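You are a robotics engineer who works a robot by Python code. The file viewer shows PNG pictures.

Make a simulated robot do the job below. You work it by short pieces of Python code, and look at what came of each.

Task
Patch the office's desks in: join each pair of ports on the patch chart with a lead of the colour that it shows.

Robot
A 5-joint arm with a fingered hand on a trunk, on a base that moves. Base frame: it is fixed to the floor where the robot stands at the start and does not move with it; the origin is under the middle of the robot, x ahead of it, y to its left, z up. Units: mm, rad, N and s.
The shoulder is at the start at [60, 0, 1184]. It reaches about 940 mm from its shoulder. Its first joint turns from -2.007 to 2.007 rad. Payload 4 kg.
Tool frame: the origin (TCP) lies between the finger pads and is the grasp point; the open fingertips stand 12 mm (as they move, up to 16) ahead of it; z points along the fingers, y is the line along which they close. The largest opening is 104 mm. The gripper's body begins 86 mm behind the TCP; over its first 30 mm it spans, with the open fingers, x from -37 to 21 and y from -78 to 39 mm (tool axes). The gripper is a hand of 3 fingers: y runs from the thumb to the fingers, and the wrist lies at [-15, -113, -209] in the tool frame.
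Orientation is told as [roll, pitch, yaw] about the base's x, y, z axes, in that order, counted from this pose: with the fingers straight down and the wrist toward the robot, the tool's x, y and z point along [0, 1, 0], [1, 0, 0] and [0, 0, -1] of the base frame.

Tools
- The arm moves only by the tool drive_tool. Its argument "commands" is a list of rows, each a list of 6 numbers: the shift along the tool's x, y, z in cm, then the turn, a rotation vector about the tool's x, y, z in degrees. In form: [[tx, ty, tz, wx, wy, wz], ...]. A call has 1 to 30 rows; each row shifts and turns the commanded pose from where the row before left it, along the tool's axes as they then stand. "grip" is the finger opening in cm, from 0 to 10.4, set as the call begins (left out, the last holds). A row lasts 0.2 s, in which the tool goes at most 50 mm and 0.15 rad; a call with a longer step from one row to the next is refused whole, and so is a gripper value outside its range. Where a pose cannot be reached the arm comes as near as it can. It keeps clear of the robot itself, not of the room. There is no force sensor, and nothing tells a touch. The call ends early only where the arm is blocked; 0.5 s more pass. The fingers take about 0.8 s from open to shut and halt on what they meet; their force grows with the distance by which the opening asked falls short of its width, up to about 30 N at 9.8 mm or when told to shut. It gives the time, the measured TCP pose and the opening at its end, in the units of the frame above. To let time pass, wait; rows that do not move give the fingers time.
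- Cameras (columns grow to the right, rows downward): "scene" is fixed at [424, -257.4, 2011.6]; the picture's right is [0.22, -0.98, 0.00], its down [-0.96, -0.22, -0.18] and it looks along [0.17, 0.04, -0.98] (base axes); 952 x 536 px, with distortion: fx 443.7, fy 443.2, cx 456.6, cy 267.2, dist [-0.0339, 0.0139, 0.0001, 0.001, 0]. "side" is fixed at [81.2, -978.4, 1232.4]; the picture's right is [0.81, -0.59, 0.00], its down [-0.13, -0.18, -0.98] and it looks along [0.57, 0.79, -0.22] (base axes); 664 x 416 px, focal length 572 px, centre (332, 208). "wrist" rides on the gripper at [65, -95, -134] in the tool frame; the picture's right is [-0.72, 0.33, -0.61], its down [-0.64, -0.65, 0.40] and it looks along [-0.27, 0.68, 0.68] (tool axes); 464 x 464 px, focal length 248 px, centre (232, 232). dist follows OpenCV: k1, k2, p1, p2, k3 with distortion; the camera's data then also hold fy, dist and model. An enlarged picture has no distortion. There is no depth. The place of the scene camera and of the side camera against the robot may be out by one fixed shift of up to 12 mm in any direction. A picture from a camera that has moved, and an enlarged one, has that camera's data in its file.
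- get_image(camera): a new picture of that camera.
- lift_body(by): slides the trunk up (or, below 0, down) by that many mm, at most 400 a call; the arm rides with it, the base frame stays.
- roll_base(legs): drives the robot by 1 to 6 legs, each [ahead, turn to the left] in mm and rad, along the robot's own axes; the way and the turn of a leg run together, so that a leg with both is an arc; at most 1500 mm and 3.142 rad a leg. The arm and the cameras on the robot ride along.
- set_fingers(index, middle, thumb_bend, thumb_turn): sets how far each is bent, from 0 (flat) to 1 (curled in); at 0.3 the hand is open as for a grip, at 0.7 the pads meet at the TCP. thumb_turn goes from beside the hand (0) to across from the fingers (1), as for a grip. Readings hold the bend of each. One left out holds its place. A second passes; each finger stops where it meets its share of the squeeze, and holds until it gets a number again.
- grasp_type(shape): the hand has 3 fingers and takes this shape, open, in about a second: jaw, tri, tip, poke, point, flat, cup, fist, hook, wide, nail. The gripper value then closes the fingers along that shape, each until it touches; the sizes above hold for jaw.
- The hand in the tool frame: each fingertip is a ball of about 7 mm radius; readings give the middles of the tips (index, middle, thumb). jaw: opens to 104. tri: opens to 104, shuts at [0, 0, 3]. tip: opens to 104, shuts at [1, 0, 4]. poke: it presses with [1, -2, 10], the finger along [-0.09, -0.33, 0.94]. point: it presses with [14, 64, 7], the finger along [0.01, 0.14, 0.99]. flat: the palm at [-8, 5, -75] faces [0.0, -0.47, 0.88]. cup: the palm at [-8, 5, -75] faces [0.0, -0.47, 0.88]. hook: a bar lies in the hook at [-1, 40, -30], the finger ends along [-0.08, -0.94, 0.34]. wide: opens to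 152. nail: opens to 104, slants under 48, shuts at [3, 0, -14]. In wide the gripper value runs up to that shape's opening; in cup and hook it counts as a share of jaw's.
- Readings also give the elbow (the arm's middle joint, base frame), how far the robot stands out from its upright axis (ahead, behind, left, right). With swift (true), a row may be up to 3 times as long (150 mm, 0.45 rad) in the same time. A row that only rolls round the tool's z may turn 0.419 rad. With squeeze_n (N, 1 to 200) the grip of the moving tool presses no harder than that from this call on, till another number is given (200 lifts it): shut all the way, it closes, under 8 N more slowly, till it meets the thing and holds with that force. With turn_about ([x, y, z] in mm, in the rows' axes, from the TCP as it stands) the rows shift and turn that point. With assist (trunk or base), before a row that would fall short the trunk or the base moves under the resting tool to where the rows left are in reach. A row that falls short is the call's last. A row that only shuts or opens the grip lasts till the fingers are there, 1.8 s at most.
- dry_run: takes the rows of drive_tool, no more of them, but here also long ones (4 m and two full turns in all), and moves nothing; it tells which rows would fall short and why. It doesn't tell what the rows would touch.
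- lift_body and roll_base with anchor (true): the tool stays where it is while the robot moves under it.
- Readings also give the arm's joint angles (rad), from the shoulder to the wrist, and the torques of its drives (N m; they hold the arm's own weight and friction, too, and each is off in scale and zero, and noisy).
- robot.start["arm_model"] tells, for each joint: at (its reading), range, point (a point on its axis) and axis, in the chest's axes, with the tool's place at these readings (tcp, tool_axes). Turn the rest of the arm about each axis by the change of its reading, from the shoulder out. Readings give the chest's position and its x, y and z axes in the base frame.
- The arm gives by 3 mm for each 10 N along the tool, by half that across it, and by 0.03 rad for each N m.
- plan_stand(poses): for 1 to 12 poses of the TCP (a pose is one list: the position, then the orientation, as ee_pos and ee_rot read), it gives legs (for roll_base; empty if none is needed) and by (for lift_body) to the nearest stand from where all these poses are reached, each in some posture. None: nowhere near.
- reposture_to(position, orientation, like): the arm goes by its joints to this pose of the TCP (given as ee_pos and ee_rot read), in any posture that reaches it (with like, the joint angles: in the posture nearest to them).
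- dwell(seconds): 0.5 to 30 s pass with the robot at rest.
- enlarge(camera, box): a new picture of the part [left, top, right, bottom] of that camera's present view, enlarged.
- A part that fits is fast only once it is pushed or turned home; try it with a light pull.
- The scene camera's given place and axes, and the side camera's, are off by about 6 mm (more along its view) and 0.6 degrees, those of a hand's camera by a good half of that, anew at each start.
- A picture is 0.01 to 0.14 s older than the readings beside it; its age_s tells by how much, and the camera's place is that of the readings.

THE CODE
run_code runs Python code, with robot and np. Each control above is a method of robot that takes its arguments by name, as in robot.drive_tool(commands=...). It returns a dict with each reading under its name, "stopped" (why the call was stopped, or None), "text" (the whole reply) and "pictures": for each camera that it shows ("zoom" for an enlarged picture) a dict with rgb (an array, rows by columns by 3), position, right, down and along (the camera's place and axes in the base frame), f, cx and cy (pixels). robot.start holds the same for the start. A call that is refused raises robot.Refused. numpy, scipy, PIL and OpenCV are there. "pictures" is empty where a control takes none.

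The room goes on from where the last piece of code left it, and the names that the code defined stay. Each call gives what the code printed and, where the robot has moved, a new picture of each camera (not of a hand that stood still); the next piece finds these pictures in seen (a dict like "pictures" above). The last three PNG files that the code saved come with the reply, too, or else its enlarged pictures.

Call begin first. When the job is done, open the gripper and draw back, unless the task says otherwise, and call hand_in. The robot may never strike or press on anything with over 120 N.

Request:
begin()

```text
The code runs in /workdir/runs/start0.
time_s: 0.0
ee_pos: [220.6, -351.3, 1203.0]
ee_rot: [0.008, 0.002, -1.194]
opening: 103.7
shape: jaw
bend: [0.3, 0.3, 0.3, 0.97]
fingertips: [[6.0, 57.4, 2.1], [-11.9, 59.5, 3.9], [-0.4, -58.9, 1.6]]
joint angles: [1.183, -0.311, 0.0, 2.29, 0.0, 0.517, 0.014]
joint torques: [-0.13, -3.86, -0.42, -6.83, 0.11, -0.66, 0.06]
elbow: [32.1, 62.5, 1520.2]
trunk travel left (down, up): [-697.0, 293.0]
robot x, y, heading: [0.3, 2.2, -0.001]
stands out: [286.0, 286.0, 326.0, 429.0]
chest position: [0.7, -0.3, 1183.7]
chest axes: [[1.0, 0.0, 0.0], [0.0, 1.0, 0.0], [0.0, 0.0, 1.0]]
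at 0 s; pictures: scene, wrist, side
```

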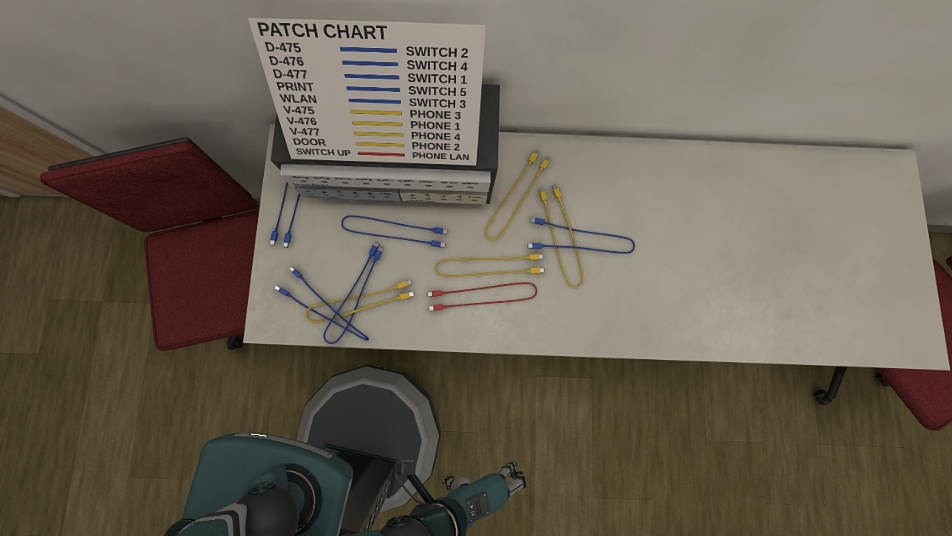

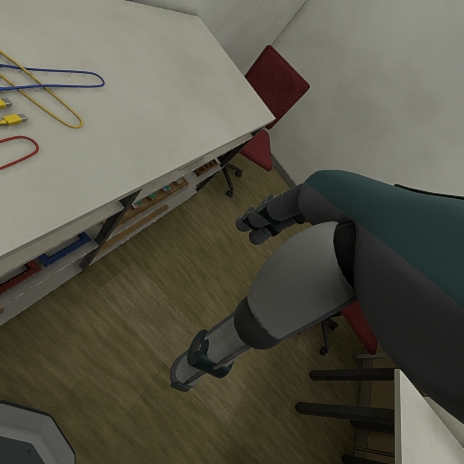

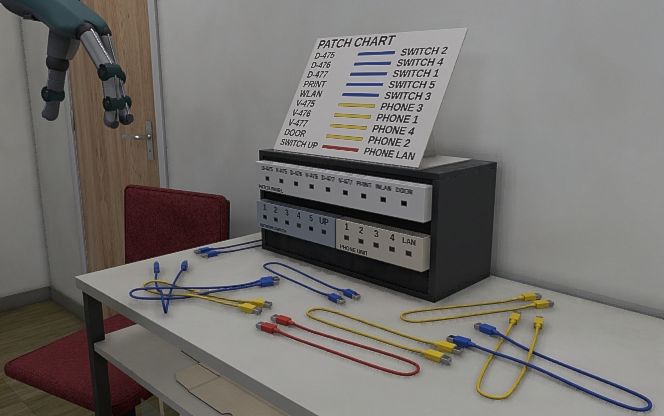

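```python
import json
from PIL import Image
print({k:v for k,v in robot.start.items() if k not in ('pictures','text')})
def save(p,name): Image.fromarray(p['rgb']).save(name)
r=robot.enlarge(camera='side',box=[240,140,450,290]); save(r['pictures']['zoom'],'a.png'); print(r['text']); print({k:v for k,v in r['pictures']['zoom'].items() if k!='rgb'}, r['pictures']['zoom']['rgb'].shape)
r=robot.enlarge(camera='scene',box=[230,10,520,220]); save(r['pictures']['zoom'],'b.png')
r=robot.enlarge(camera='scene',box=[240,170,480,360]); save(r['pictures']['zoom'],'c.png')
for k,p in robot.start['pictures'].items(): print(k,{a:b for a,b in p.items() if a!='rgb'})
```

```text
{'stopped': None, 'time_s': 0.0, 'ee_pos': [220.6, -351.3, 1203.0], 'ee_rot': [0.008, 0.002, -1.194], 'opening': 103.7, 'shape': 'jaw', 'bend': [0.3, 0.3, 0.3, 0.97], 'fingertips': [[6.0, 57.4, 2.1], [-11.9, 59.5, 3.9], [-0.4, -58.9, 1.6]], 'joint angles': [1.183, -0.311, 0.0, 2.29, 0.0, 0.517, 0.014], 'joint torques': [-0.13, -3.86, -0.42, -6.83, 0.11, -0.66, 0.06], 'elbow': [32.1, 62.5, 1520.2], 'trunk travel left (down, up)': [-697.0, 293.0], 'robot x, y, heading': [0.3, 2.2, -0.001], 'stands out': [286.0, 286.0, 326.0, 429.0], 'chest position': [0.7, -0.3, 1183.7], 'chest axes': [[1.0, 0.0, 0.0], [0.0, 1.0, 0.0], [0.0, 0.0, 1.0]], 'arm_model': {'at': [1.18333, -0.30997, 0.0, 2.29005, 0.0, 0.51732, 0.01361], 'range': [[-1.95477, 1.95477], [-0.31416, 2.70526], [0.0, 0.0], [0.03491, 2.56563], [0.0, 0.0], [-2.00713, 2.00713], [-3.00197, 3.00197]], 'point': [[60.0, 0.0, -99.9], [60.0, -0.1, 0.1], [48.3, 28.7, 97.0], [34.3, 62.8, 334.7], [79.3, -47.3, 323.8], [162.9, -252.1, 227.8], [178.8, -291.1, 171.8]], 'axis': [[0.0, 0.0, -1.0], [0.9259, 0.3779, 0.0], [0.0, 0.0, 0.0], [0.9259, 0.3779, 0.0], [0.0, 0.0, 0.0], [0.9259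, 0.3779, 0.0], [0.2269, -0.556, -0.7996]], 'slides': [False, False, False, False, False, False, False], 'tcp': [220.1, -351.2, 18.5], 'tool_axes': [[0.9299, 0.3678, 0.0082], [0.3678, -0.9299, -0.0017], [0.007, 0.0046, -1.0]]}}
2.77 times; it has an f, cx and cy of its own
{'position': array([  81.2, -978.4, 1232.4]), 'right': array([ 0.8088, -0.5881,  0.    ]), 'down': array([-0.1298, -0.1785, -0.9753]), 'along': array([ 0.5736,  0.7888, -0.2207]), 'f': 1584.9, 'cx': 295.9, 'cy': 188.6, 'age_s': 0.032} (416, 664, 3)
scene {'position': array([ 424. , -257.4, 2011.6]), 'right': array([ 0.219 , -0.9757,  0.    ]), 'down': array([-0.9601, -0.2155, -0.178 ]), 'along': array([ 0.1737,  0.039 , -0.984 ]), 'f': 443.7, 'cx': 456.6, 'cy': 267.2, 'fy': 443.2, 'dist': array([-0.0339,  0.0139,  0.0001,  0.001 ,  0.    ]), 'model': 'radial', 'age_s': 0.028}
wrist {'position': array([ 245.1, -238.6, 1335.7]), 'right': array([-0.5535, -0.5706,  0.6066]), 'down': array([-0.8328,  0.3735, -0.4086]), 'along': array([ 0.0065, -0.7314, -0.6819]), 'f': 247.6, 'cx': 232.0, 'cy': 232.0, 'age_s': 0.053}
side {'position': array([  81.2, -978.4, 1232.4]), 'right': array([ 0.8088, -0.5881,  0.    ]), 'down': array([-0.1298, -0.1785, -0.9753]), 'along': array([ 0.5736,  0.7888, -0.2207]), 'f': 571.5, 'cx': 332.0, 'cy': 208.0, 'age_s': 0.032}
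at 0 s; pictures: a.png, b.png, c.png
```

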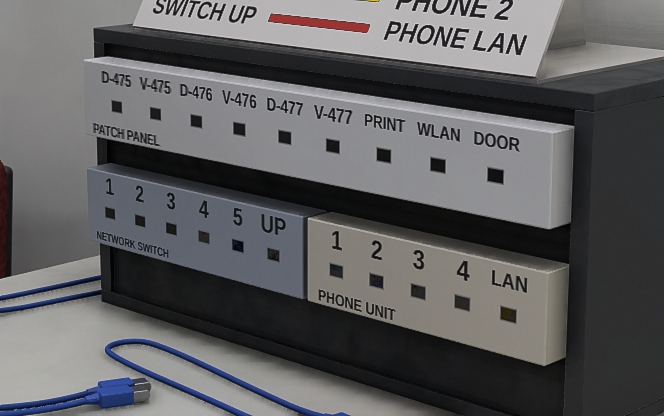

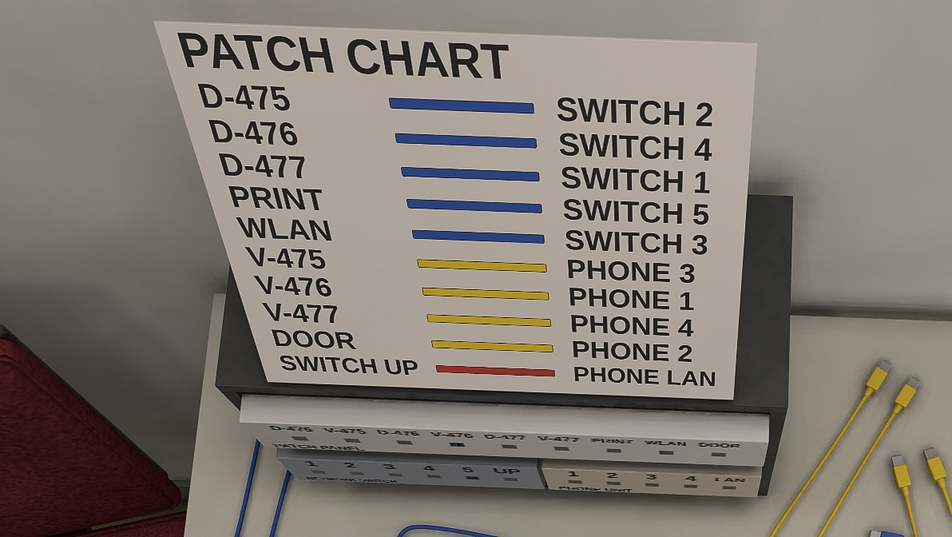

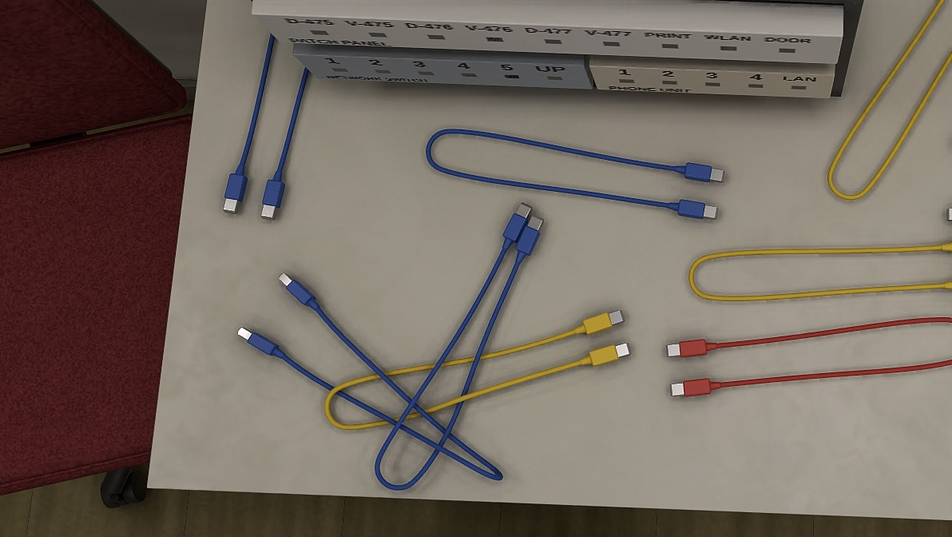

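```python
Z={}
def zoom(cam,box,name):
    r=robot.enlarge(camera=cam,box=box); p=r['pictures']['zoom']; Z[name]=p; save(p,name+'.png'); return p
zoom('side',[235,285,335,345],'a')
zoom('side',[420,285,560,370],'b')
zoom('side',[330,175,440,260],'c')
for n in 'abc': print({k:v for k,v in Z[n].items() if k!='rgb'})
```

```text
{'position': array([  81.2, -978.4, 1232.4]), 'right': array([ 0.8088, -0.5881,  0.    ]), 'down': array([-0.1298, -0.1785, -0.9753]), 'along': array([ 0.5736,  0.7888, -0.2207]), 'f': 3794.6, 'cx': 644.1, 'cy': -502.5, 'age_s': 0.032}
{'position': array([  81.2, -978.4, 1232.4]), 'right': array([ 0.8088, -0.5881,  0.    ]), 'down': array([-0.1298, -0.1785, -0.9753]), 'along': array([ 0.5736,  0.7888, -0.2207]), 'f': 2710.4, 'cx': -417.4, 'cy': -358.8, 'age_s': 0.032}
{'position': array([  81.2, -978.4, 1232.4]), 'right': array([ 0.8088, -0.5881,  0.    ]), 'down': array([-0.1298, -0.1785, -0.9753]), 'along': array([ 0.5736,  0.7888, -0.2207]), 'f': 2796.9, 'cx': 72.6, 'cy': 161.5, 'age_s': 0.032}
at 0 s; pictures: a.png, b.png, c.png
```

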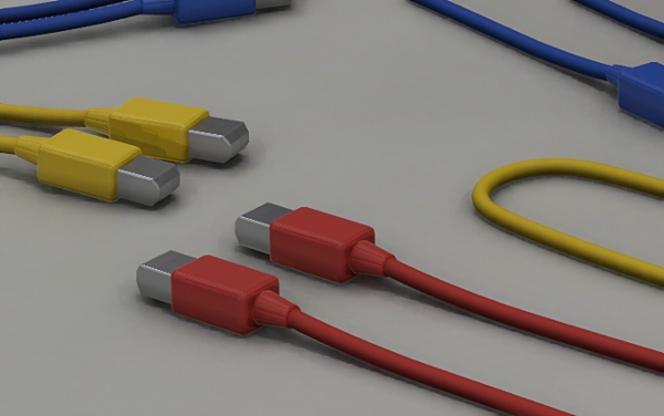

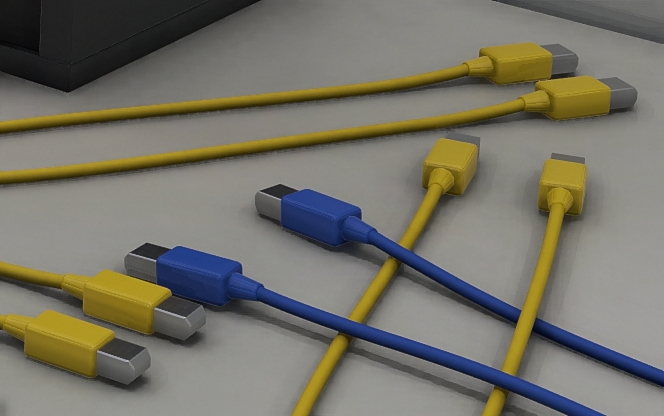

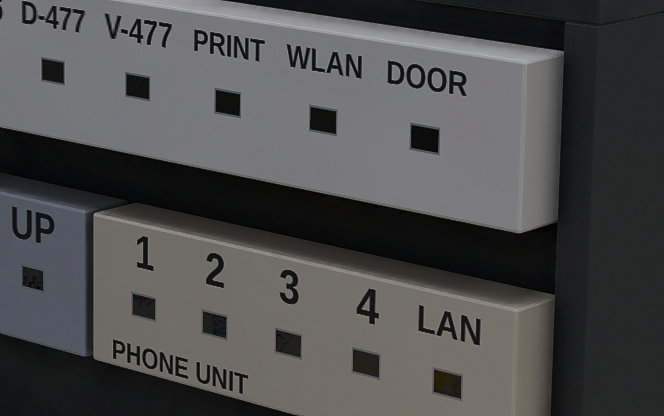

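```python
import cv2
from scipy.spatial.transform import Rotation as Rot
from scipy.optimize import least_squares
np.set_printoptions(precision=2,suppress=True,linewidth=160)
def ray(p,uv):
    u,v=uv
    if 'dist' in p and p['dist'] is not None:
        K=np.array([[p['f'],0,p['cx']],[0,p.get('fy',p['f']),p['cy']],[0,0,1]])
        x,y=cv2.undistortPoints(np.array([[[u,v]]],float),K,np.array(p['dist']))[0,0]
    else:
        x=(u-p['cx'])/p['f']; y=(v-p['cy'])/p.get('fy',p['f'])
    d=np.array(p['along'])+x*np.array(p['right'])+y*np.array(p['down'])
    return np.array(p['position'],float),d/np.linalg.norm(d)
def proj(p,X):
    X=np.array(X,float); D=X-np.array(p['position'])
    z=D@p['along']; x=D@p['right']/z; y=D@p['down']/z
    if 'dist' in p and p['dist'] is not None:
        k1,k2,p1,p2,k3=p['dist']; r2=x*x+y*y; s=1+k1*r2+k2*r2*r2+k3*r2**3
        x,y=x*s+2*p1*x*y+p2*(r2+2*x*x), y*s+p1*(r2+2*y*y)+2*p2*x*y
    return np.stack([p['cx']+p['f']*x,p['cy']+p.get('fy',p['f'])*y],-1)
def tri(obs):
    A=np.zeros((3,3));b=np.zeros(3);rs=[ray(p,uv) for p,uv in obs]
    for o,d in rs:
        M=np.eye(3)-np.outer(d,d);A+=M;b+=M@o
    X=np.linalg.solve(A,b)
    return X,[float(np.linalg.norm(np.cross(X-o,d))) for o,d in rs]
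def onz(p,uv,z):
    o,d=ray(p,uv); return o+d*(z-o[2])/d[2]
s1=zoom('side',[240,140,450,290],'s1'); t1=zoom('scene',[240,170,480,360],'t1')
sp={'D475':(117,107),'V475':(155,114),'D476':(196,121),'V476':(239,129),'D477':(285,137),'V477':(333,146),'PRINT':(384,156),'WLAN':(438,165),'DOOR':(495,176),
'S1':(110,213),'S2':(140,221),'S3':(171,229),'S4':(204,237),'S5':(237,245),'UP':(273,255),'P1':(336,271),'P2':(376,281),'P3':(418,292),'P4':(462,303),'LAN':(508,314)}
tp={'D475':(319,32),'V475':(378,35),'D476':(436,37),'V476':(495,39),'D477':(553,42),'V477':(611,44),'PRINT':(669,46),'WLAN':(729,48),'DOOR':(787,50),
'S1':(339,70),'S2':(382,71),'S3':(425,73),'S4':(468,75),'S5':(512,77),'UP':(555,78),'P1':(626,81),'P2':(669,83),'P3':(712,84),'P4':(755,86),'LAN':(798,87)}
P0={}
for k in sp:
    X,e=tri([(s1,sp[k]),(t1,tp[k])]); P0[k]=X; print(k,X,np.round(e,1))
# red plug bodies
print(tri([(Z['a'],(222,272)),(t1,(697,387))]), tri([(Z['a'],(321,224)),(t1,(693,348))]))
print(tri([(Z['a'],(88,146)),(t1,(604,355))]), tri([(Z['a'],(160,112)),(t1,(597,323))]))
sc=robot.start['pictures']['scene']; sd=robot.start['pictures']['side']
print(tri([(sc,(244,342)),(sd,(76,277))]))
```

```text
D475 [ 732.86  185.68 1003.08] [6. 6.]
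V475 [ 740.78  135.66 1003.35] [5.5 5.5]
D476 [ 749.7    86.58 1003.66] [5.4 5.4]
V476 [ 758.56   37.03 1003.6 ] [4.9 4.9]
D477 [ 767.    -12.4  1003.82] [5.2 5.2]
V477 [ 776.    -61.17 1003.54] [5. 5.]
PRINT [ 785.16 -109.91 1002.89] [4.9 4.9]
WLAN [ 793.64 -160.18 1003.84] [4.1 4.1]
DOOR [ 802.61 -208.83 1003.41] [3.8 3.8]
S1 [729.98 198.62 908.52] [6.5 6.5]
S2 [737.51 159.58 908.07] [6.1 6.1]
S3 [744.19 119.96 908.13] [5.9 5.9]
S4 [751.04  80.13 908.46] [6. 6.]
S5 [757.15  39.7  909.42] [5.2 5.2]
UP [765.03   0.71 908.42] [5. 5.]
P1 [776.75 -64.65 908.3 ] [5.1 5.1]
P2 [ 783.48 -104.25  908.53] [5. 5.]
P3 [ 791.09 -143.36  908.15] [4.7 4.7]
P4 [ 797.83 -182.93  908.37] [4.7 4.7]
LAN [ 805.18 -222.07  908.84] [4.3 4.3]
(array([ 518.98, -187.71,  827.29]), [3.683068923838818, 3.6830689238389342]) (array([ 555.06, -175.73,  826.78]), [4.143187957219526, 4.143187957219511])
(array([529.86, -93.86, 827.46]), [4.238157974666665, 4.238157974666693]) (array([559.22, -79.97, 825.85]), [4.900063207017025, 4.900063207016973])
(array([317.37, 300.13, 814.43]), [6.542647467473913, 6.542647467473949])
at 0 s; pictures: s1.png, t1.png
```

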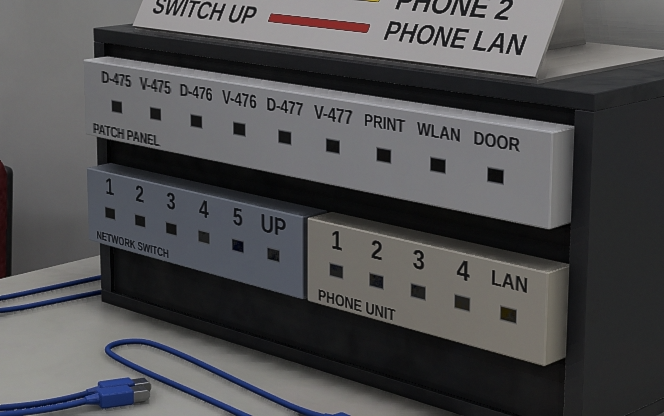

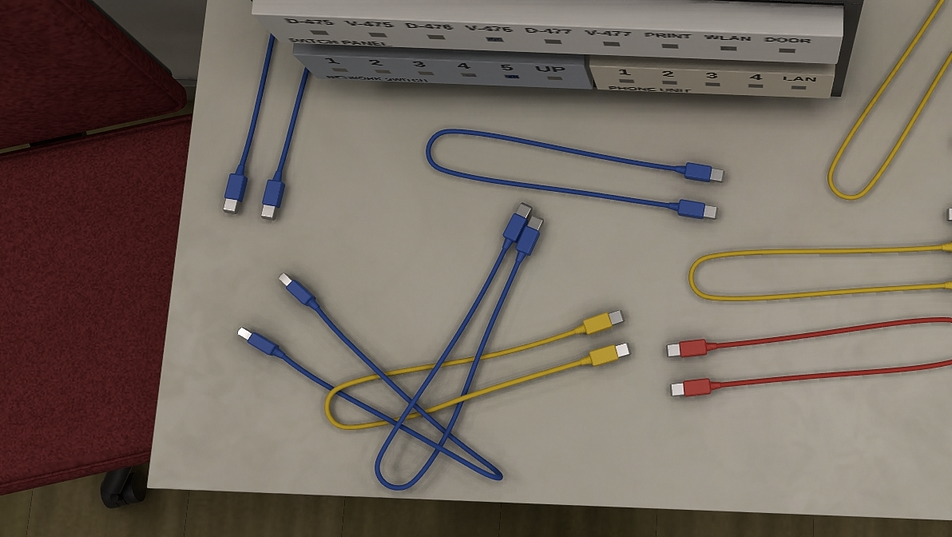

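```python
import time
th=np.radians(10.2); N=np.array([np.cos(th),np.sin(th),0]); S=np.array([-np.sin(th),np.cos(th),0]); U=np.array([0,0,1.])
def ns(X): return np.array([X@N,X@S,X[2]])
print('table corners',[ns(onz(sc,uv,814)) for uv in [(244,342),(950,369),(915,150),(271,124)]])
print('chair',tri([(sc,(157,349)),(sd,(5,370))]))
for z in (450,500,550): print(z,[ns(onz(sc,uv,z)) for uv in [(157,349),(243,335),(146,236)]])
print('caster',ns(onz(sc,(234,345),30)))
print('floor corner',ns(onz(sd,(50,292),0)),ns(onz(sd,(0,325),0)))
w=robot.start['pictures']['wrist']
print('other table',[ns(onz(w,uv,750)) for uv in [(396,370),(396,463),(463,430)]], ns(onz(w,(298,409),0)),ns(onz(w,(311,375),0)))
print('shelf',[ns(onz(w,uv,0)) for uv in [(84,268),(0,325)]])
zoom('wrist',[0,130,260,390],'a')
r=robot.grasp_type(shape='tip'); print(r['text'])
zoom('side',[20,0,180,140],'b')
r=robot.drive_tool(commands=[[0]*6],grip=1.6); print(r['text'])
zoom('side',[20,0,180,140],'c')
```

```text
table corners [array([359.67, 242.72, 814.  ]), array([  367.48, -1650.69,   814.  ]), array([  995.88, -1648.25,   814.  ]), array([993.18, 245.24, 814.  ])]
chair (array([191.25, 781.75, 422.32]), [11.693773133806713, 11.693773133806706])
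450 [array([317.05, 723.16, 450.  ]), array([380.02, 422.88, 450.  ]), array([721.85, 831.23, 450.  ])]
500 [array([318.8 , 689.49, 500.  ]), array([379.76, 398.83, 500.  ]), array([710.63, 794.1 , 500.  ])]
550 [array([320.55, 655.82, 550.  ]), array([379.49, 374.77, 550.  ]), array([699.42, 756.97, 550.  ])]
caster [336.54 659.97  30.  ]
floor corner [1055.6  2437.01    0.  ] [ 697.24 2138.94    0.  ]
other table [array([ -920.69, -1132.78,   750.  ]), array([-911.5 , -763.13,  750.  ]), array([-1558.16, -1259.33,   750.  ])] [-1172.27 -1061.52     0.  ] [-1210.5  -1331.94     0.  ]
shelf [array([ 384.51, -724.73,    0.  ]), array([ 388.3 , -366.88,    0.  ])]
time_s: 0.9
ee_pos: [220.6, -351.3, 1203.0]
ee_rot: [0.008, 0.002, -1.194]
opening: 103.0
shape: tip
bend: [0.31, 0.9, 0.3, 0.97]
fingertips: [[0.3, 57.2, 3.5], [-8.8, -2.5, -43.0], [-0.4, -58.9, 1.6]]
joint angles: [1.183, -0.311, 0.0, 2.29, 0.0, 0.517, 0.014]
joint torques: [-0.18, -3.78, -0.54, -6.75, 0.09, -0.64, 0.06]
elbow: [32.1, 62.5, 1520.2]
trunk travel left (down, up): [-697.0, 293.0]
robot x, y, heading: [0.3, 2.2, -0.001]
stands out: [286.0, 286.0, 326.0, 415.0]
chest position: [0.7, -0.3, 1183.7]
chest axes: [[1.0, 0.0, 0.0], [0.0, 1.0, 0.0], [0.0, 0.0, 1.0]]
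time_s: 3.0
ee_pos: [220.6, -351.4, 1203.0]
ee_rot: [0.008, 0.002, -1.194]
opening: 14.9
shape: tip
bend: [0.64, 0.93, 0.64, 1.0]
fingertips: [[-0.1, 14.0, 3.7], [-8.9, -4.4, -47.6], [-0.5, -15.9, 2.9]]
joint angles: [1.183, -0.311, 0.0, 2.29, 0.0, 0.517, 0.014]
joint torques: [-0.21, -3.96, -0.54, -6.72, 0.11, -0.6, 0.08]
elbow: [32.1, 62.5, 1520.2]
joints allow a turn about the tool's z of: [0.0, 0.0]
trunk travel left (down, up): [-697.0, 293.0]
robot x, y, heading: [0.3, 2.2, -0.001]
stands out: [286.0, 286.0, 326.0, 399.0]
chest position: [0.7, -0.4, 1183.7]
chest axes: [[1.0, 0.0, 0.0], [0.0, 1.0, 0.0], [0.0, 0.0, 1.0]]
at 3 s; pictures: scene, wrist, side, a.png, b.png, c.png
```

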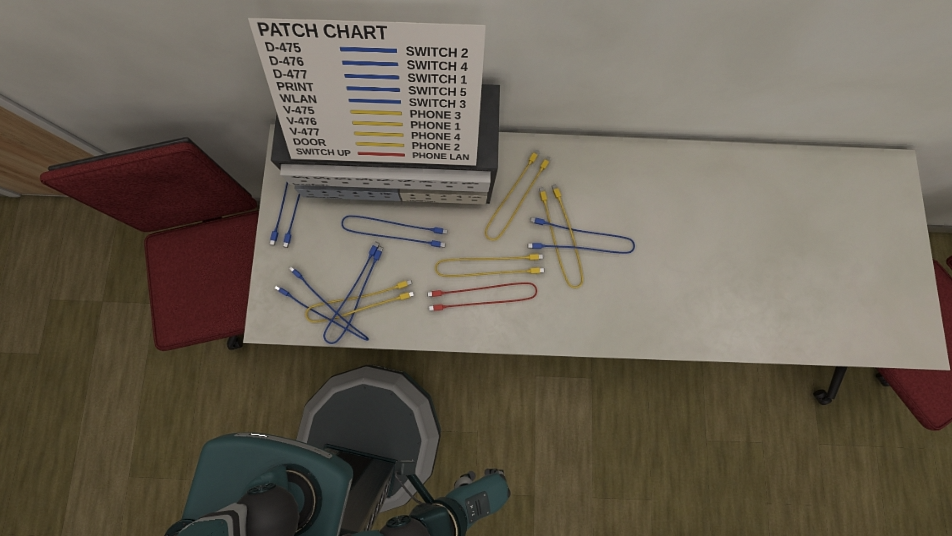

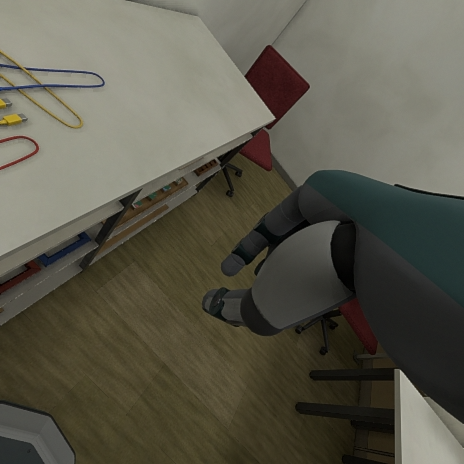

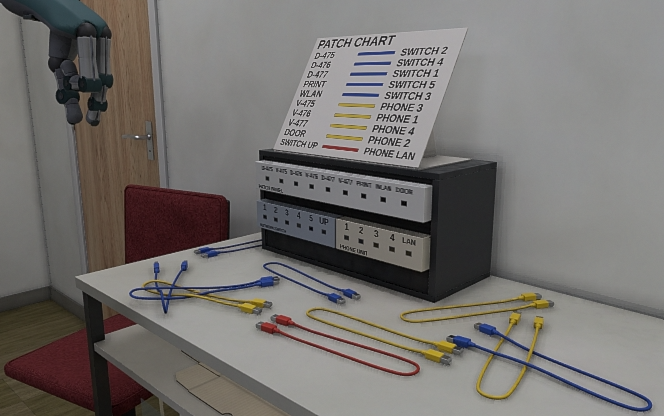

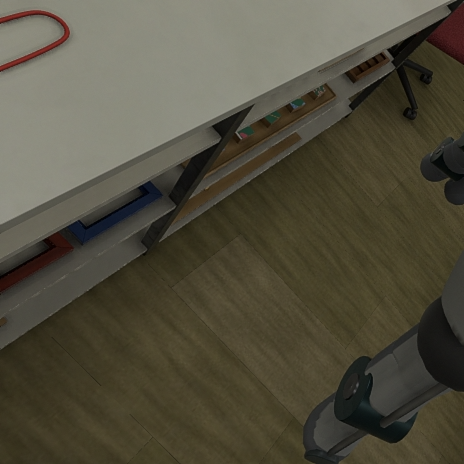

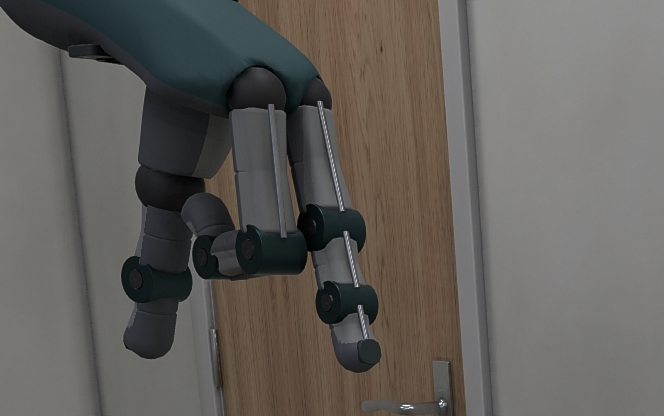

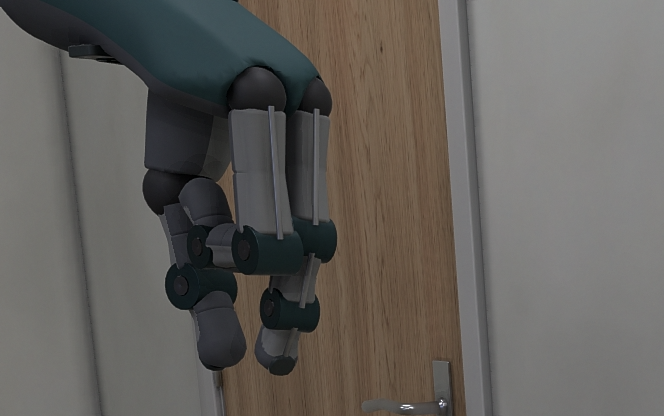

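```python
AM=robot.start['arm_model']; JI=[0,1,3,5,6]
R0=np.array([[0,1,0],[1,0,0],[0,0,-1.]]).T
def rot2R(e): return Rot.from_euler('xyz',e).as_matrix()@R0
def R2rot(R): return Rot.from_matrix(R@R0.T).as_euler('xyz')
print(rot2R(robot.start['ee_rot']).T, AM['tool_axes'])
def fk_chest(q):
    R=np.array(AM['tool_axes']).T; p=np.array(AM['tcp'])
    for j in JI[::-1]:
        a=np.array(AM['axis'][j]);a/=np.linalg.norm(a);c=np.array(AM['point'][j])
        Q=Rot.from_rotvec(a*(q[j]-AM['at'][j])).as_matrix(); R=Q@R;p=Q@(p-c)+c
    return R,p
Rt=np.array(AM['tool_axes']).T
W_T=Rt.T@(np.array(AM['point'][5])-np.array(AM['tcp'])); A_T=Rt.T@np.array(AM['axis'][6]);A_T/=np.linalg.norm(A_T)
print(W_T,A_T*1000)
print(fk_chest([0]*7))
zoom('scene',[150,340,540,536],'a')
zoom('scene',[120,220,300,380],'b')
zoom('side',[0,250,260,416],'c')
```

```text
[[ 0.93  0.37  0.01]
 [ 0.37 -0.93 -0.  ]
 [ 0.01  0.   -1.  ]] [[0.9299, 0.3678, 0.0082], [0.3678, -0.9299, -0.0017], [0.007, 0.0046, -1.0]]
[ -15.03 -113.55 -209.24] [ -0.06 601.83 798.62]
(array([[-0. , -0.8,  0.6],
       [ 1. , -0. ,  0. ],
       [-0. ,  0.6,  0.8]]), array([ 95.41,  15.04, 929.51]))
at 3 s; pictures: a.png, b.png, c.png
```

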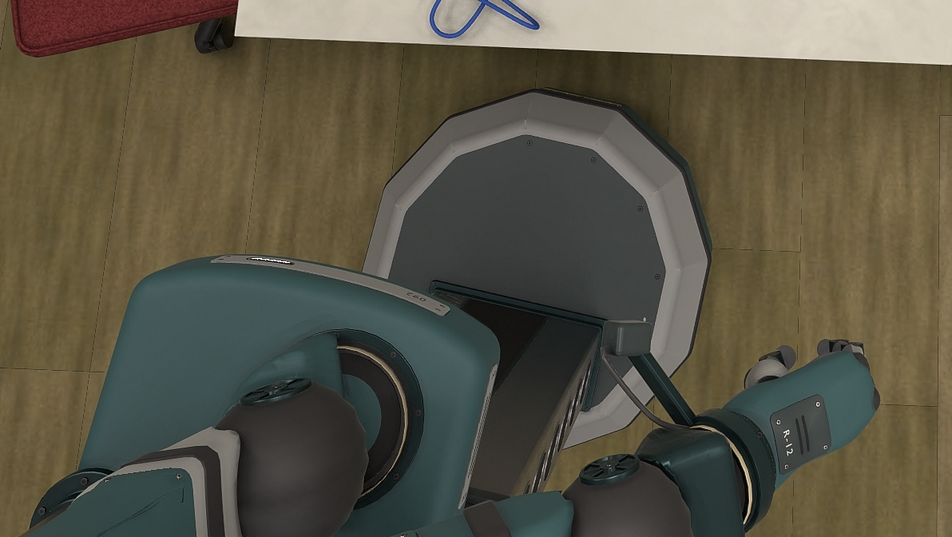

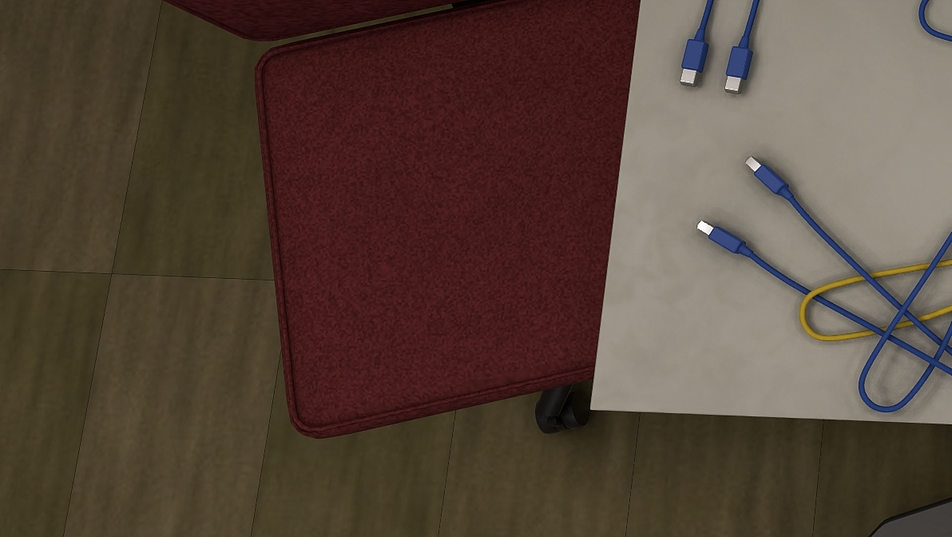

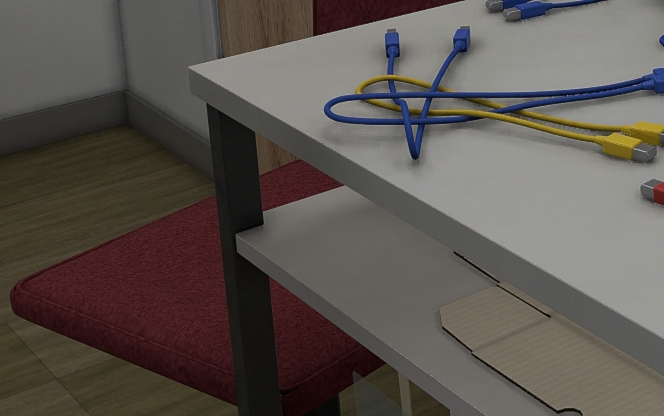

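```python
lib=r'''
def Rz(a): return Rot.from_rotvec([0,0,a]).as_matrix()
def Ry(a): return Rot.from_rotvec([0,a,0]).as_matrix()
def Rx(a): return Rot.from_rotvec([a,0,0]).as_matrix()
def wrap(a): return (a+np.pi)%(2*np.pi)-np.pi
def xyz(n,s,z): return n*N+s*S+z*U
RQ0=np.array([[0,-0.79862,0.60183],[1,0,0],[0,0.60183,0.79862]]); RQ0=Rot.from_matrix(RQ0).as_matrix()
L1,L2=341.6,356.5
class St: pass
def upd(r):
    st.r=r; st.p=np.array(r['ee_pos'],float); st.R=rot2R(r['ee_rot']); st.q=np.array(r['joint angles'])
    st.base=np.array(r['robot x, y, heading'],float); c=np.array(r['chest position'],float); st.chest=c
    st.h=st.base[2]; st.sh=c+60*np.array([np.cos(st.h),np.sin(st.h),0]); st.tips=np.array(r['fingertips'])
    LOG.append({k:r[k] for k in ('time_s','ee_pos','ee_rot','joint angles','joint torques','chest position','robot x, y, heading','fingertips','opening')})
    if r.get('stopped'): print('STOPPED:',r['stopped'])
    return r
def decomp(R,phi_hint):
    # R = Rz(phi) Ry(beta) Rz(gamma) RQ0
    M=R@RQ0.T; a=M[:,2]
    phi=np.arctan2(a[1],a[0]); beta=np.arccos(np.clip(a[2],-1,1))
    if np.hypot(a[0],a[1])<0.05:
        phi=phi_hint; b=Rz(-phi)@a; beta=np.arctan2(b[0],b[2])%(2*np.pi)
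    elif abs(wrap(phi-phi_hint))>np.pi/2: phi=wrap(phi+np.pi); beta=2*np.pi-beta
    G=Ry(-beta)@Rz(-phi)@M
    return phi,beta,np.arctan2(G[1,0],G[0,0])
def manif(p,beta,gam,sh=None,off=np.zeros(3)):
    # pose with tool point off at p
    sh=st.sh if sh is None else sh
    Rl=Ry(beta)@Rz(gam)@RQ0; lat=(Rl@(off-W_T))[1]; d=p-sh
    phi=np.arctan2(d[1],d[0])-np.arcsin(np.clip(lat/np.hypot(d[0],d[1]),-1,1))
    R=Rz(phi)@Rl
    return R,p-R@off,phi
def ik(R,p,phi,beta,gam,sh=None,h=None):
    sh=st.sh if sh is None else sh; h=st.h if h is None else h
    w=Rz(-phi)@(p+R@W_T-sh); D=np.hypot(w[0],w[2]); c=(D*D-L1*L1-L2*L2)/(2*L1*L2)
    q4=np.arccos(np.clip(c,-1,1)); q2=np.arctan2(w[0],w[2])-np.arctan2(L2*np.sin(q4),L1+L2*np.cos(q4))
    q=np.array([wrap(h-phi),q2,0,q4,0,beta-q2-q4,gam]); rg=np.array(AM['range'])
    ok=bool(D<696 and all(rg[j,0]+0.004<=q[j]<=rg[j,1]-0.004 for j in JI))
    return q,ok,D
def curbg():
    return decomp(st.R,st.h-st.q[0])
def rows_for(poses,R,p):
    rows=[]
    for R2,p2 in poses:
        rows.append([float(v) for v in np.r_[R.T@(p2-p)/10,np.degrees(Rot.from_matrix(R.T@R2).as_rotvec())]]); R,p=R2,p2
    return rows
def path(wps,step=35.,astep=0.11,off=np.zeros(3),check=True):
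    # wps: list of (p,beta,gamma); starts from the present pose
    _,b0,g0=curbg(); p0=st.p+st.R@off; R,p,_=manif(p0,b0,g0,off=off); start=(R,p); poses=[]
    for p1,b1,g1 in wps:
        p1=np.array(p1,float); b1=b0 if b1 is None else b1; g1=g0 if g1 is None else g1
        n=max(1,int(np.ceil(np.linalg.norm(p1-p0)/step)))
        while True:
            seg=[];Rp,pp=R,p;good=True
            for i in range(1,n+1):
                u=i/n; b=b0+u*(b1-b0); g=g0+u*(g1-g0); R2,p2,phi=manif(p0+u*(p1-p0),b,g,off=off)
                if np.linalg.norm(p2-pp)>max(step*1.3,1) or np.linalg.norm(p2-pp)>48 or Rot.from_matrix(Rp.T@R2).magnitude()>astep: good=False;break
                seg.append((R2,p2,phi,b,g));Rp,pp=R2,p2
            if good: break
            n+=1
        for R2,p2,phi,b,g in seg:
            q,ok,D=ik(R2,p2,phi,b,g)
            if check and not ok: raise RuntimeError(f'out of reach at {ns(p2)} q={q} D={D:.0f}')
            poses.append((R2,p2))
        R,p=poses[-1]; p0,b0,g0=p1,b1,g1
    return start,poses
def go(wps,step=35.,astep=0.11,off=np.zeros(3),dry=False,**kw):
    start,poses=path(wps,step,astep,off); rows=rows_for(poses,*start)
    if dry: return robot.dry_run(commands=rows[:30])
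    for i in range(0,len(rows),30):
        r=upd(robot.drive_tool(commands=rows[i:i+30],**kw))
        if r.get('stopped'): break
    st.err=st.p-poses[-1][1]; st.rerr=Rot.from_matrix(st.R@poses[-1][0].T).as_rotvec()
    return r
def info():
    print('t',st.r['time_s'],'tcp(nsz)',ns(st.p),'phi,beta,gam',np.degrees(curbg()),'base',ns(np.r_[st.base[:2],st.sh[2]]),'h',round(np.degrees(st.h),1),'open',st.r['opening'],'q',st.q[JI])
def snap(cam):
    return robot.get_image(camera=cam)['pictures'][cam]
def zm(cam,box):
    return robot.enlarge(camera=cam,box=[float(b) for b in box])['pictures']['zoom']
'''
exec(lib); st=St(); LOG=[]; upd(r); info()
_,b,g=curbg(); R,p,phi=manif(st.p,b,g); print(ik(R,p,phi,b,g), np.degrees(Rot.from_matrix(R@st.R.T).as_rotvec()))
d=go([(xyz(420,-300,1150),None,None),(xyz(560,-130,1080),np.radians(125),np.radians(-30))],dry=True); print(d['text'])
```

```text
t 3.0 tcp(nsz) [ 154.89 -384.91 1203.  ] phi,beta,gam [-67.8  143.11   0.76] base [   0.68    2.11 1183.7 ] h -0.1 open 14.9 q [ 1.18 -0.31  2.29  0.52  0.01]
(array([ 1.18, -0.2 ,  0.  ,  2.07,  0.  ,  0.62,  0.01]), True, np.float64(355.3645850549634)) [ 0.    0.   -0.01]
every row is in reach
fingertips at the last pose, as now bent (base frame): [[588.0, -25.0, 1079.0], [556.0, -23.0, 1124.0], [560.0, -35.0, 1074.0]]
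at 3 s; pictures: scene, wrist, side
```

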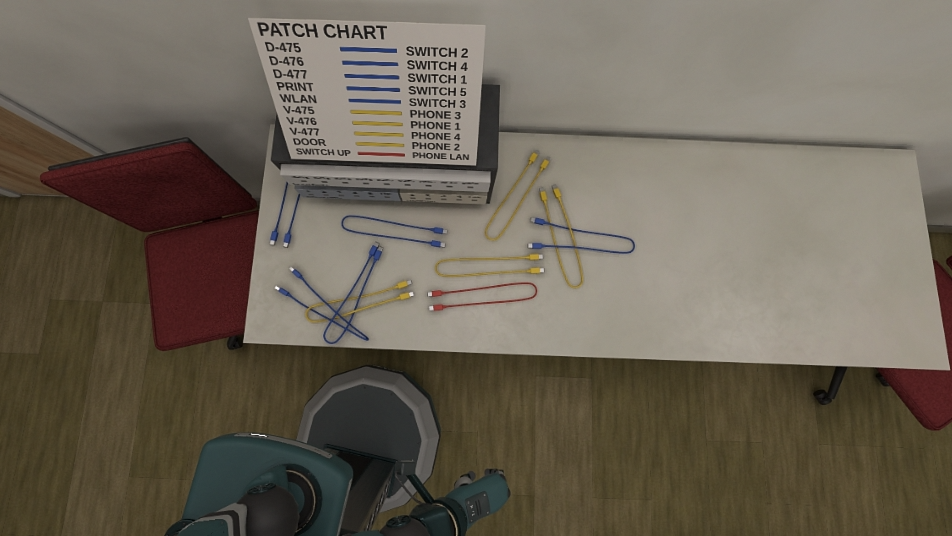

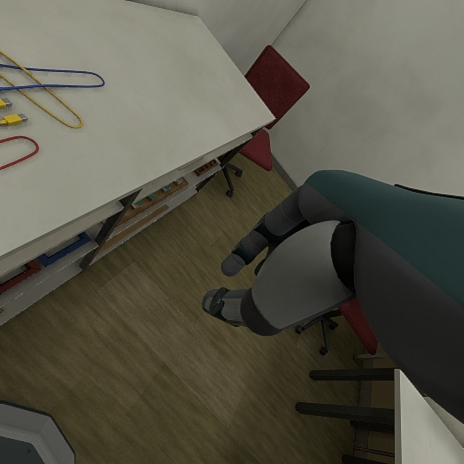

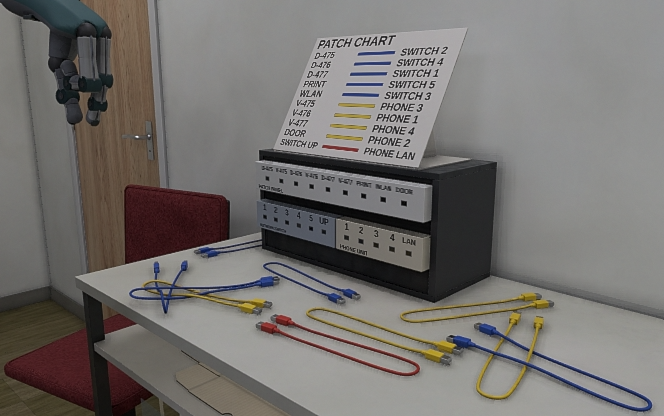

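```python
lib=lib.replace("q=np.array([wrap(h-phi)","q2-=0.109;q4+=0.214\n    q=np.array([wrap(h-phi)"); exec(lib)
_,b,g=curbg(); R,p,phi=manif(st.p,b,g); print(ik(R,p,phi,b,g))
D=np.radians
r=go([(xyz(420,-300,1150),None,None),(xyz(560,-200,1000),D(105),D(-30))]); info(); print(st.err,st.rerr*1000); print(r['text'])
CAL=[]
def calpic():
    p=snap('wrist'); z=zm('wrist',[0,0,464,464]); CAL.append((p,st.R.copy(),st.p.copy())); return p
p=snap('wrist'); print({k:v for k,v in p.items() if k!='rgb'})
z=zm('wrist',[0,0,464,464]); print(z['rgb'].shape,z['f'])
```

```text
(array([ 1.18, -0.31,  0.  ,  2.29,  0.  ,  0.52,  0.01]), False, np.float64(355.3645850549634))
t 7.5 tcp(nsz) [ 559.08 -199.66  999.4 ] phi,beta,gam [-10.03 104.86 -30.14] base [   0.68    2.11 1183.7 ] h -0.1 open 16.3 q [ 0.17  0.61  2.38 -1.16 -0.53]
[-0.97  0.17 -0.6 ] [-2.72 -2.07 -0.34]
time_s: 7.5
ee_pos: [585.6, -97.5, 999.4]
ee_rot: [-0.601, -0.539, 0.311]
opening: 16.3
shape: tip
bend: [0.63, 0.93, 0.64, 1.0]
fingertips: [[1.2, 15.3, 4.0], [-8.9, -4.4, -47.6], [-0.5, -15.9, 2.9]]
joint angles: [0.175, 0.607, 0.0, 2.377, 0.0, -1.155, -0.525]
joint torques: [-0.74, -13.33, -0.39, -1.95, 0.12, -1.09, 0.08]
elbow: [280.7, -39.5, 1440.2]
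joints allow a turn about the tool's z of: [0.0, 0.0]
trunk travel left (down, up): [-697.0, 293.0]
robot x, y, heading: [0.3, 2.2, -0.001]
stands out: [610.0, 286.0, 326.0, 326.0]
chest position: [0.5, -0.3, 1183.7]
chest axes: [[1.0, 0.0, 0.0002], [0.0, 1.0, 0.0], [-0.0002, 0.0, 1.0]]
{'position': array([ 433.3,  -10.9, 1013.5]), 'right': array([-0.1 , -0.29,  0.95]), 'down': array([-0.32, -0.9 , -0.31]), 'along': array([ 0.94, -0.33,  0.  ]), 'f': 247.6, 'cx': 232.0, 'cy': 232.0, 'age_s': 0.041}
(464, 464, 3) 247.6
at 8 s; pictures: scene, wrist, side, 023_zoom.png
```

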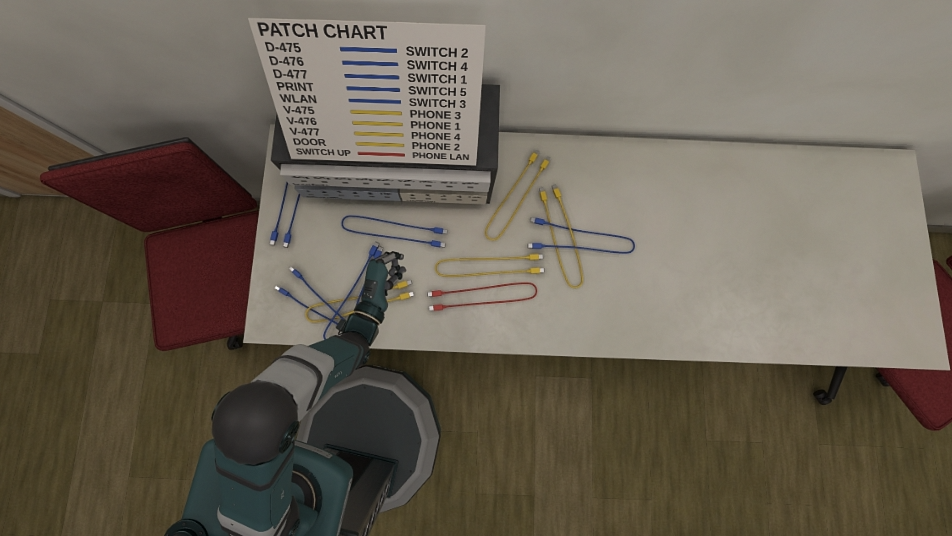

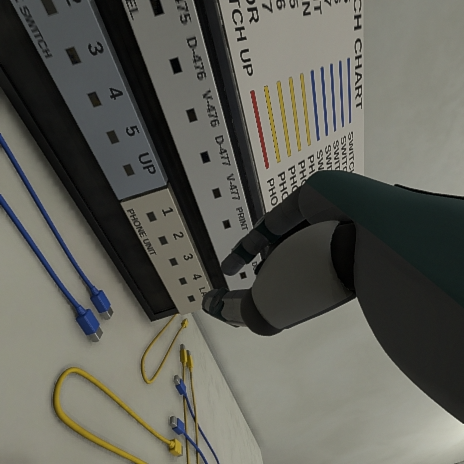

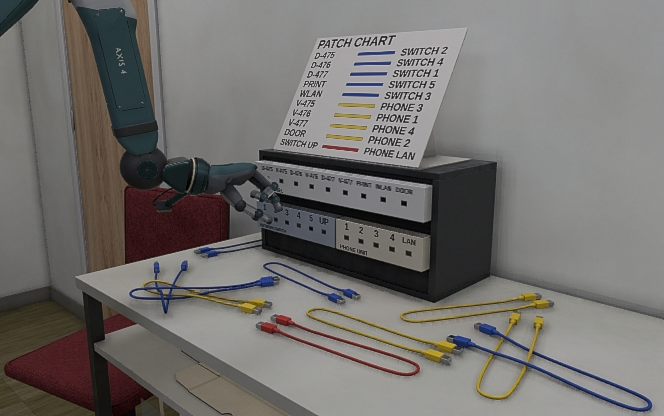

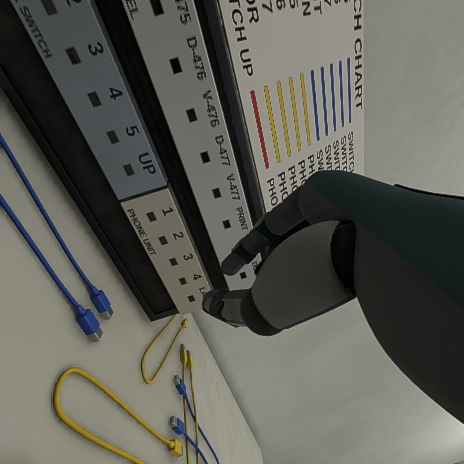

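```python
def around(cam,p,X,half):
    u,v=proj(p,X); H,W=p['rgb'].shape[:2]; hv=half*H/W
    u=np.clip(u,half,W-half); v=np.clip(v,hv,H-hv)
    return zm(cam,[u-half,v-hv,u+half,v+hv])
def sheet(ims,name,cols=None):
    ims=[i['rgb'] if isinstance(i,dict) else i for i in ims]; cols=cols or len(ims)
    h=max(i.shape[0] for i in ims); w=max(i.shape[1] for i in ims); rws=(len(ims)+cols-1)//cols
    o=np.zeros((h*rws,w*cols,3),np.uint8)
    for k,i in enumerate(ims): o[k//cols*h:k//cols*h+i.shape[0],k%cols*w:k%cols*w+i.shape[1]]=i
    Image.fromarray(o).save(name)
def gam(im,g=0.6):
    im=im['rgb'] if isinstance(im,dict) else im
    return (255*(im/255.)**g).astype(np.uint8)
ims=[around('wrist',p,P0[k],20) for k in ('D476','S4','P2')]+[zm('wrist',[65,280,125,340])]
print([ (i['f'],i['cx'],i['cy']) for i in ims])
sheet([gam(i) for i in ims],'a.png',2)
```

```text
[(2872.6, 990.6, 2222.6), (2872.6, 1927.9, 1828.2), (2872.6, 1097.4, 187.9), (1915.1, 1291.5, -371.2)]
at 8 s; pictures: a.png
```

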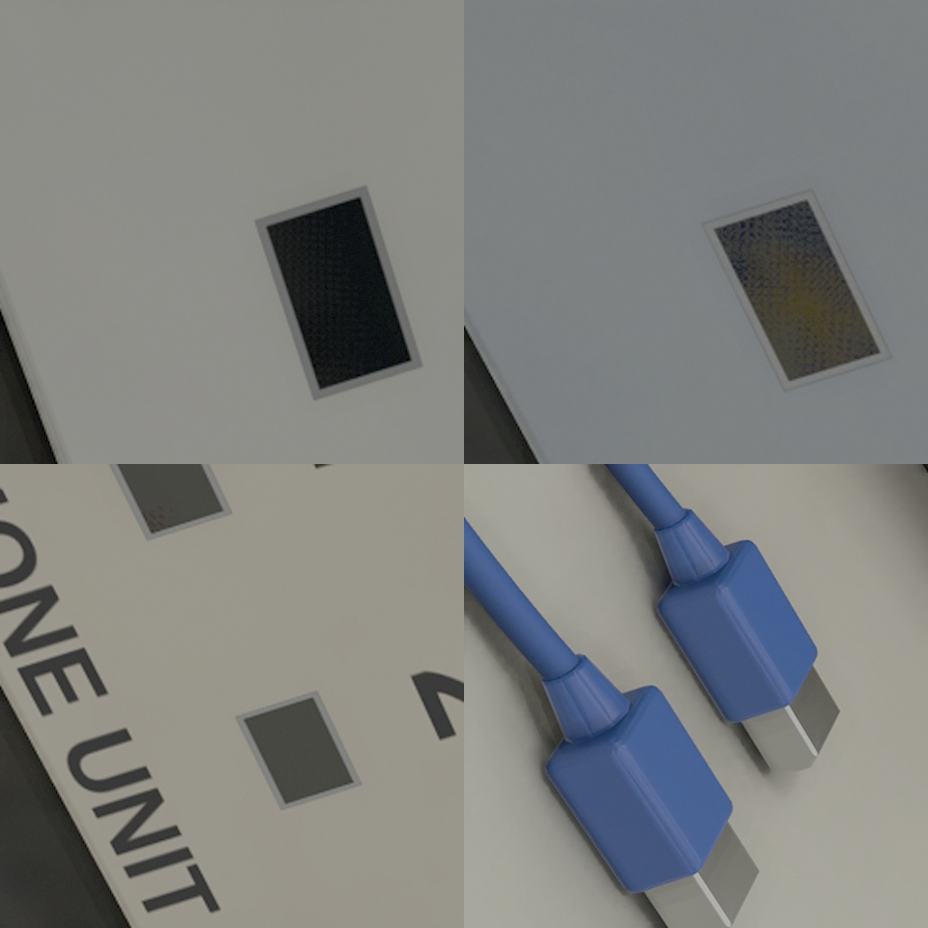

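```python
lib2=r'''
from scipy import ndimage as ndi
def samp(p,X,gray=True):
    uv=proj(p,X.reshape(-1,3)).reshape(X.shape[:-1]+(2,)).astype(np.float32)
    return cv2.remap(p['rgb'],uv[...,0]-PXO,uv[...,1]-PXO,cv2.INTER_LINEAR,borderMode=cv2.BORDER_CONSTANT)
PXO=0.5
def rect_panel(p,c,hw=20,hh=15,k=10):
    a=(np.arange(2*hw*k)+.5)/k-hw; b=(np.arange(2*hh*k)+.5)/k-hh
    return samp(p,c-a[None,:,None]*S-b[:,None,None]*U)
def find_port(p,c,w=12.6,h=9.6,hw=20,hh=16,k=10):
    im=rect_panel(p,c,hw,hh,k); g=im.astype(np.float32).mean(2)
    W,H=int(w*k),int(h*k); m=18
    T=np.ones((H+2*m,W+2*m),np.float32); T[m:-m,m:-m]=0
    cc=cv2.matchTemplate(g,T,cv2.TM_CCOEFF_NORMED); _,sc_,_,(x,y)=cv2.minMaxLoc(cc)
    x0,y0=x+m,y+m; gs=ndi.gaussian_filter(g,1.5); gx=np.gradient(gs,axis=1); gy=np.gradient(gs,axis=0)
    def pk(prof,c0,r=13):
        lo=max(c0-r,1); seg=prof[lo:c0+r]; i=np.argmax(seg); l=max(i-3,0); ww=np.clip(seg[l:i+4]-0.5*seg[i],0,None)
        return lo+l+(ww*np.arange(len(ww))).sum()/max(ww.sum(),1e-9)+.5
    l=pk(-gx[y0+15:y0+H-15].mean(0),x0); r=pk(gx[y0+15:y0+H-15].mean(0),x0+W)
    t=pk(-gy[:,x0+15:x0+W-15].mean(1),y0); b=pk(gy[:,x0+15:x0+W-15].mean(1),y0+H)
    X=c-((l+r)/2/k-hw)*S-((t+b)/2/k-hh)*U
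    return X,sc_,(r-l)/k,(b-t)/k,im
def ncoord(p,X):
    D=X-p['position']; return np.array([D@p['right'],D@p['down']])/(D@p['along'])
HANDPOLY=np.array([(192,300),(215,255),(255,215),(310,165),(464,185),(464,430),(350,335),(270,345),(220,335)],np.int32)
def see_ports(cam,PP,half=None,names=None,thr=0.75,ims=None,hw=20,hh=16):
    p=snap(cam); out={}; H,W=p['rgb'].shape[:2]
    for k in (names or PP):
        X=PP[k]
        if (X-p['position'])@p['along']<30: continue
        u,v=proj(p,X)
        if not(10<u<W-10 and 10<v<H-10): continue
        if cam=='wrist' and cv2.pointPolygonTest(HANDPOLY,(float(u),float(v)),True)>-4: continue
        cs=proj(p,np.array([X+a*hw*S+b*hh*U for a in(-1,1) for b in(-1,1)]))
        hf=half or max(np.abs(cs[:,0]-u).max(),np.abs(cs[:,1]-v).max()*W/H,20)
        z=around(cam,p,X,min(hf,W/2-1)); Xf,s_,w_,h_,im=find_port(z,X,hw=hw,hh=hh)
        if ims is not None: ims.append(im)
        if s_>thr: out[k]=(ncoord(z,Xf),Xf,s_,w_,h_)
    return p,out
'''
exec(lib2)
t=time.time(); ims=[]
p,o=see_ports('wrist',P0,ims=ims); print(time.time()-t)
for k,v in o.items(): print(k,ns(v[1]),np.round(v[2:],2))
sheet([cv2.resize(gam(i),None,fx=.5,fy=.5) for i in ims],'a.png',6)
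VIEWS=[dict(p={k:v for k,v in p.items() if k!='rgb'},R=st.R.copy(),t=st.p.copy(),o=o)]
print(st.R.T@(p['position']-st.p), st.R.T@p['along'])
```

```text
9.888493061065674
D476 [ 753.18  -54.66 1011.37] [ 0.9  13.23  9.18]
V476 [ 753.13 -105.55 1011.01] [ 0.9  13.29  9.21]
D477 [ 752.69 -156.4  1010.59] [ 0.9  13.28  9.18]
V477 [ 752.9  -207.56 1010.18] [ 0.89 13.34  9.22]
PRINT [ 753.29 -259.   1009.79] [ 0.89 13.39  9.23]
S3 [753.67 -20.31 914.99] [ 0.9  13.23  9.18]
S4 [753.36 -61.   914.67] [ 0.91 13.26  9.2 ]
S5 [ 752.21 -101.61  914.58] [ 0.91 13.22  9.16]
UP [ 753.07 -142.5   913.97] [ 0.91 13.32  9.24]
P1 [ 753.03 -210.92  913.21] [ 0.9  13.34  9.23]
P2 [ 752.64 -251.67  912.93] [ 0.9  13.36  9.22]
P3 [ 753.2  -293.11  912.32] [ 0.9  13.41  9.26]
P4 [ 752.83 -333.94  912.04] [ 0.85 13.4   9.25]
[  65.2   -94.46 -133.12] [-0.27  0.68  0.68]
at 8 s; pictures: a.png
```

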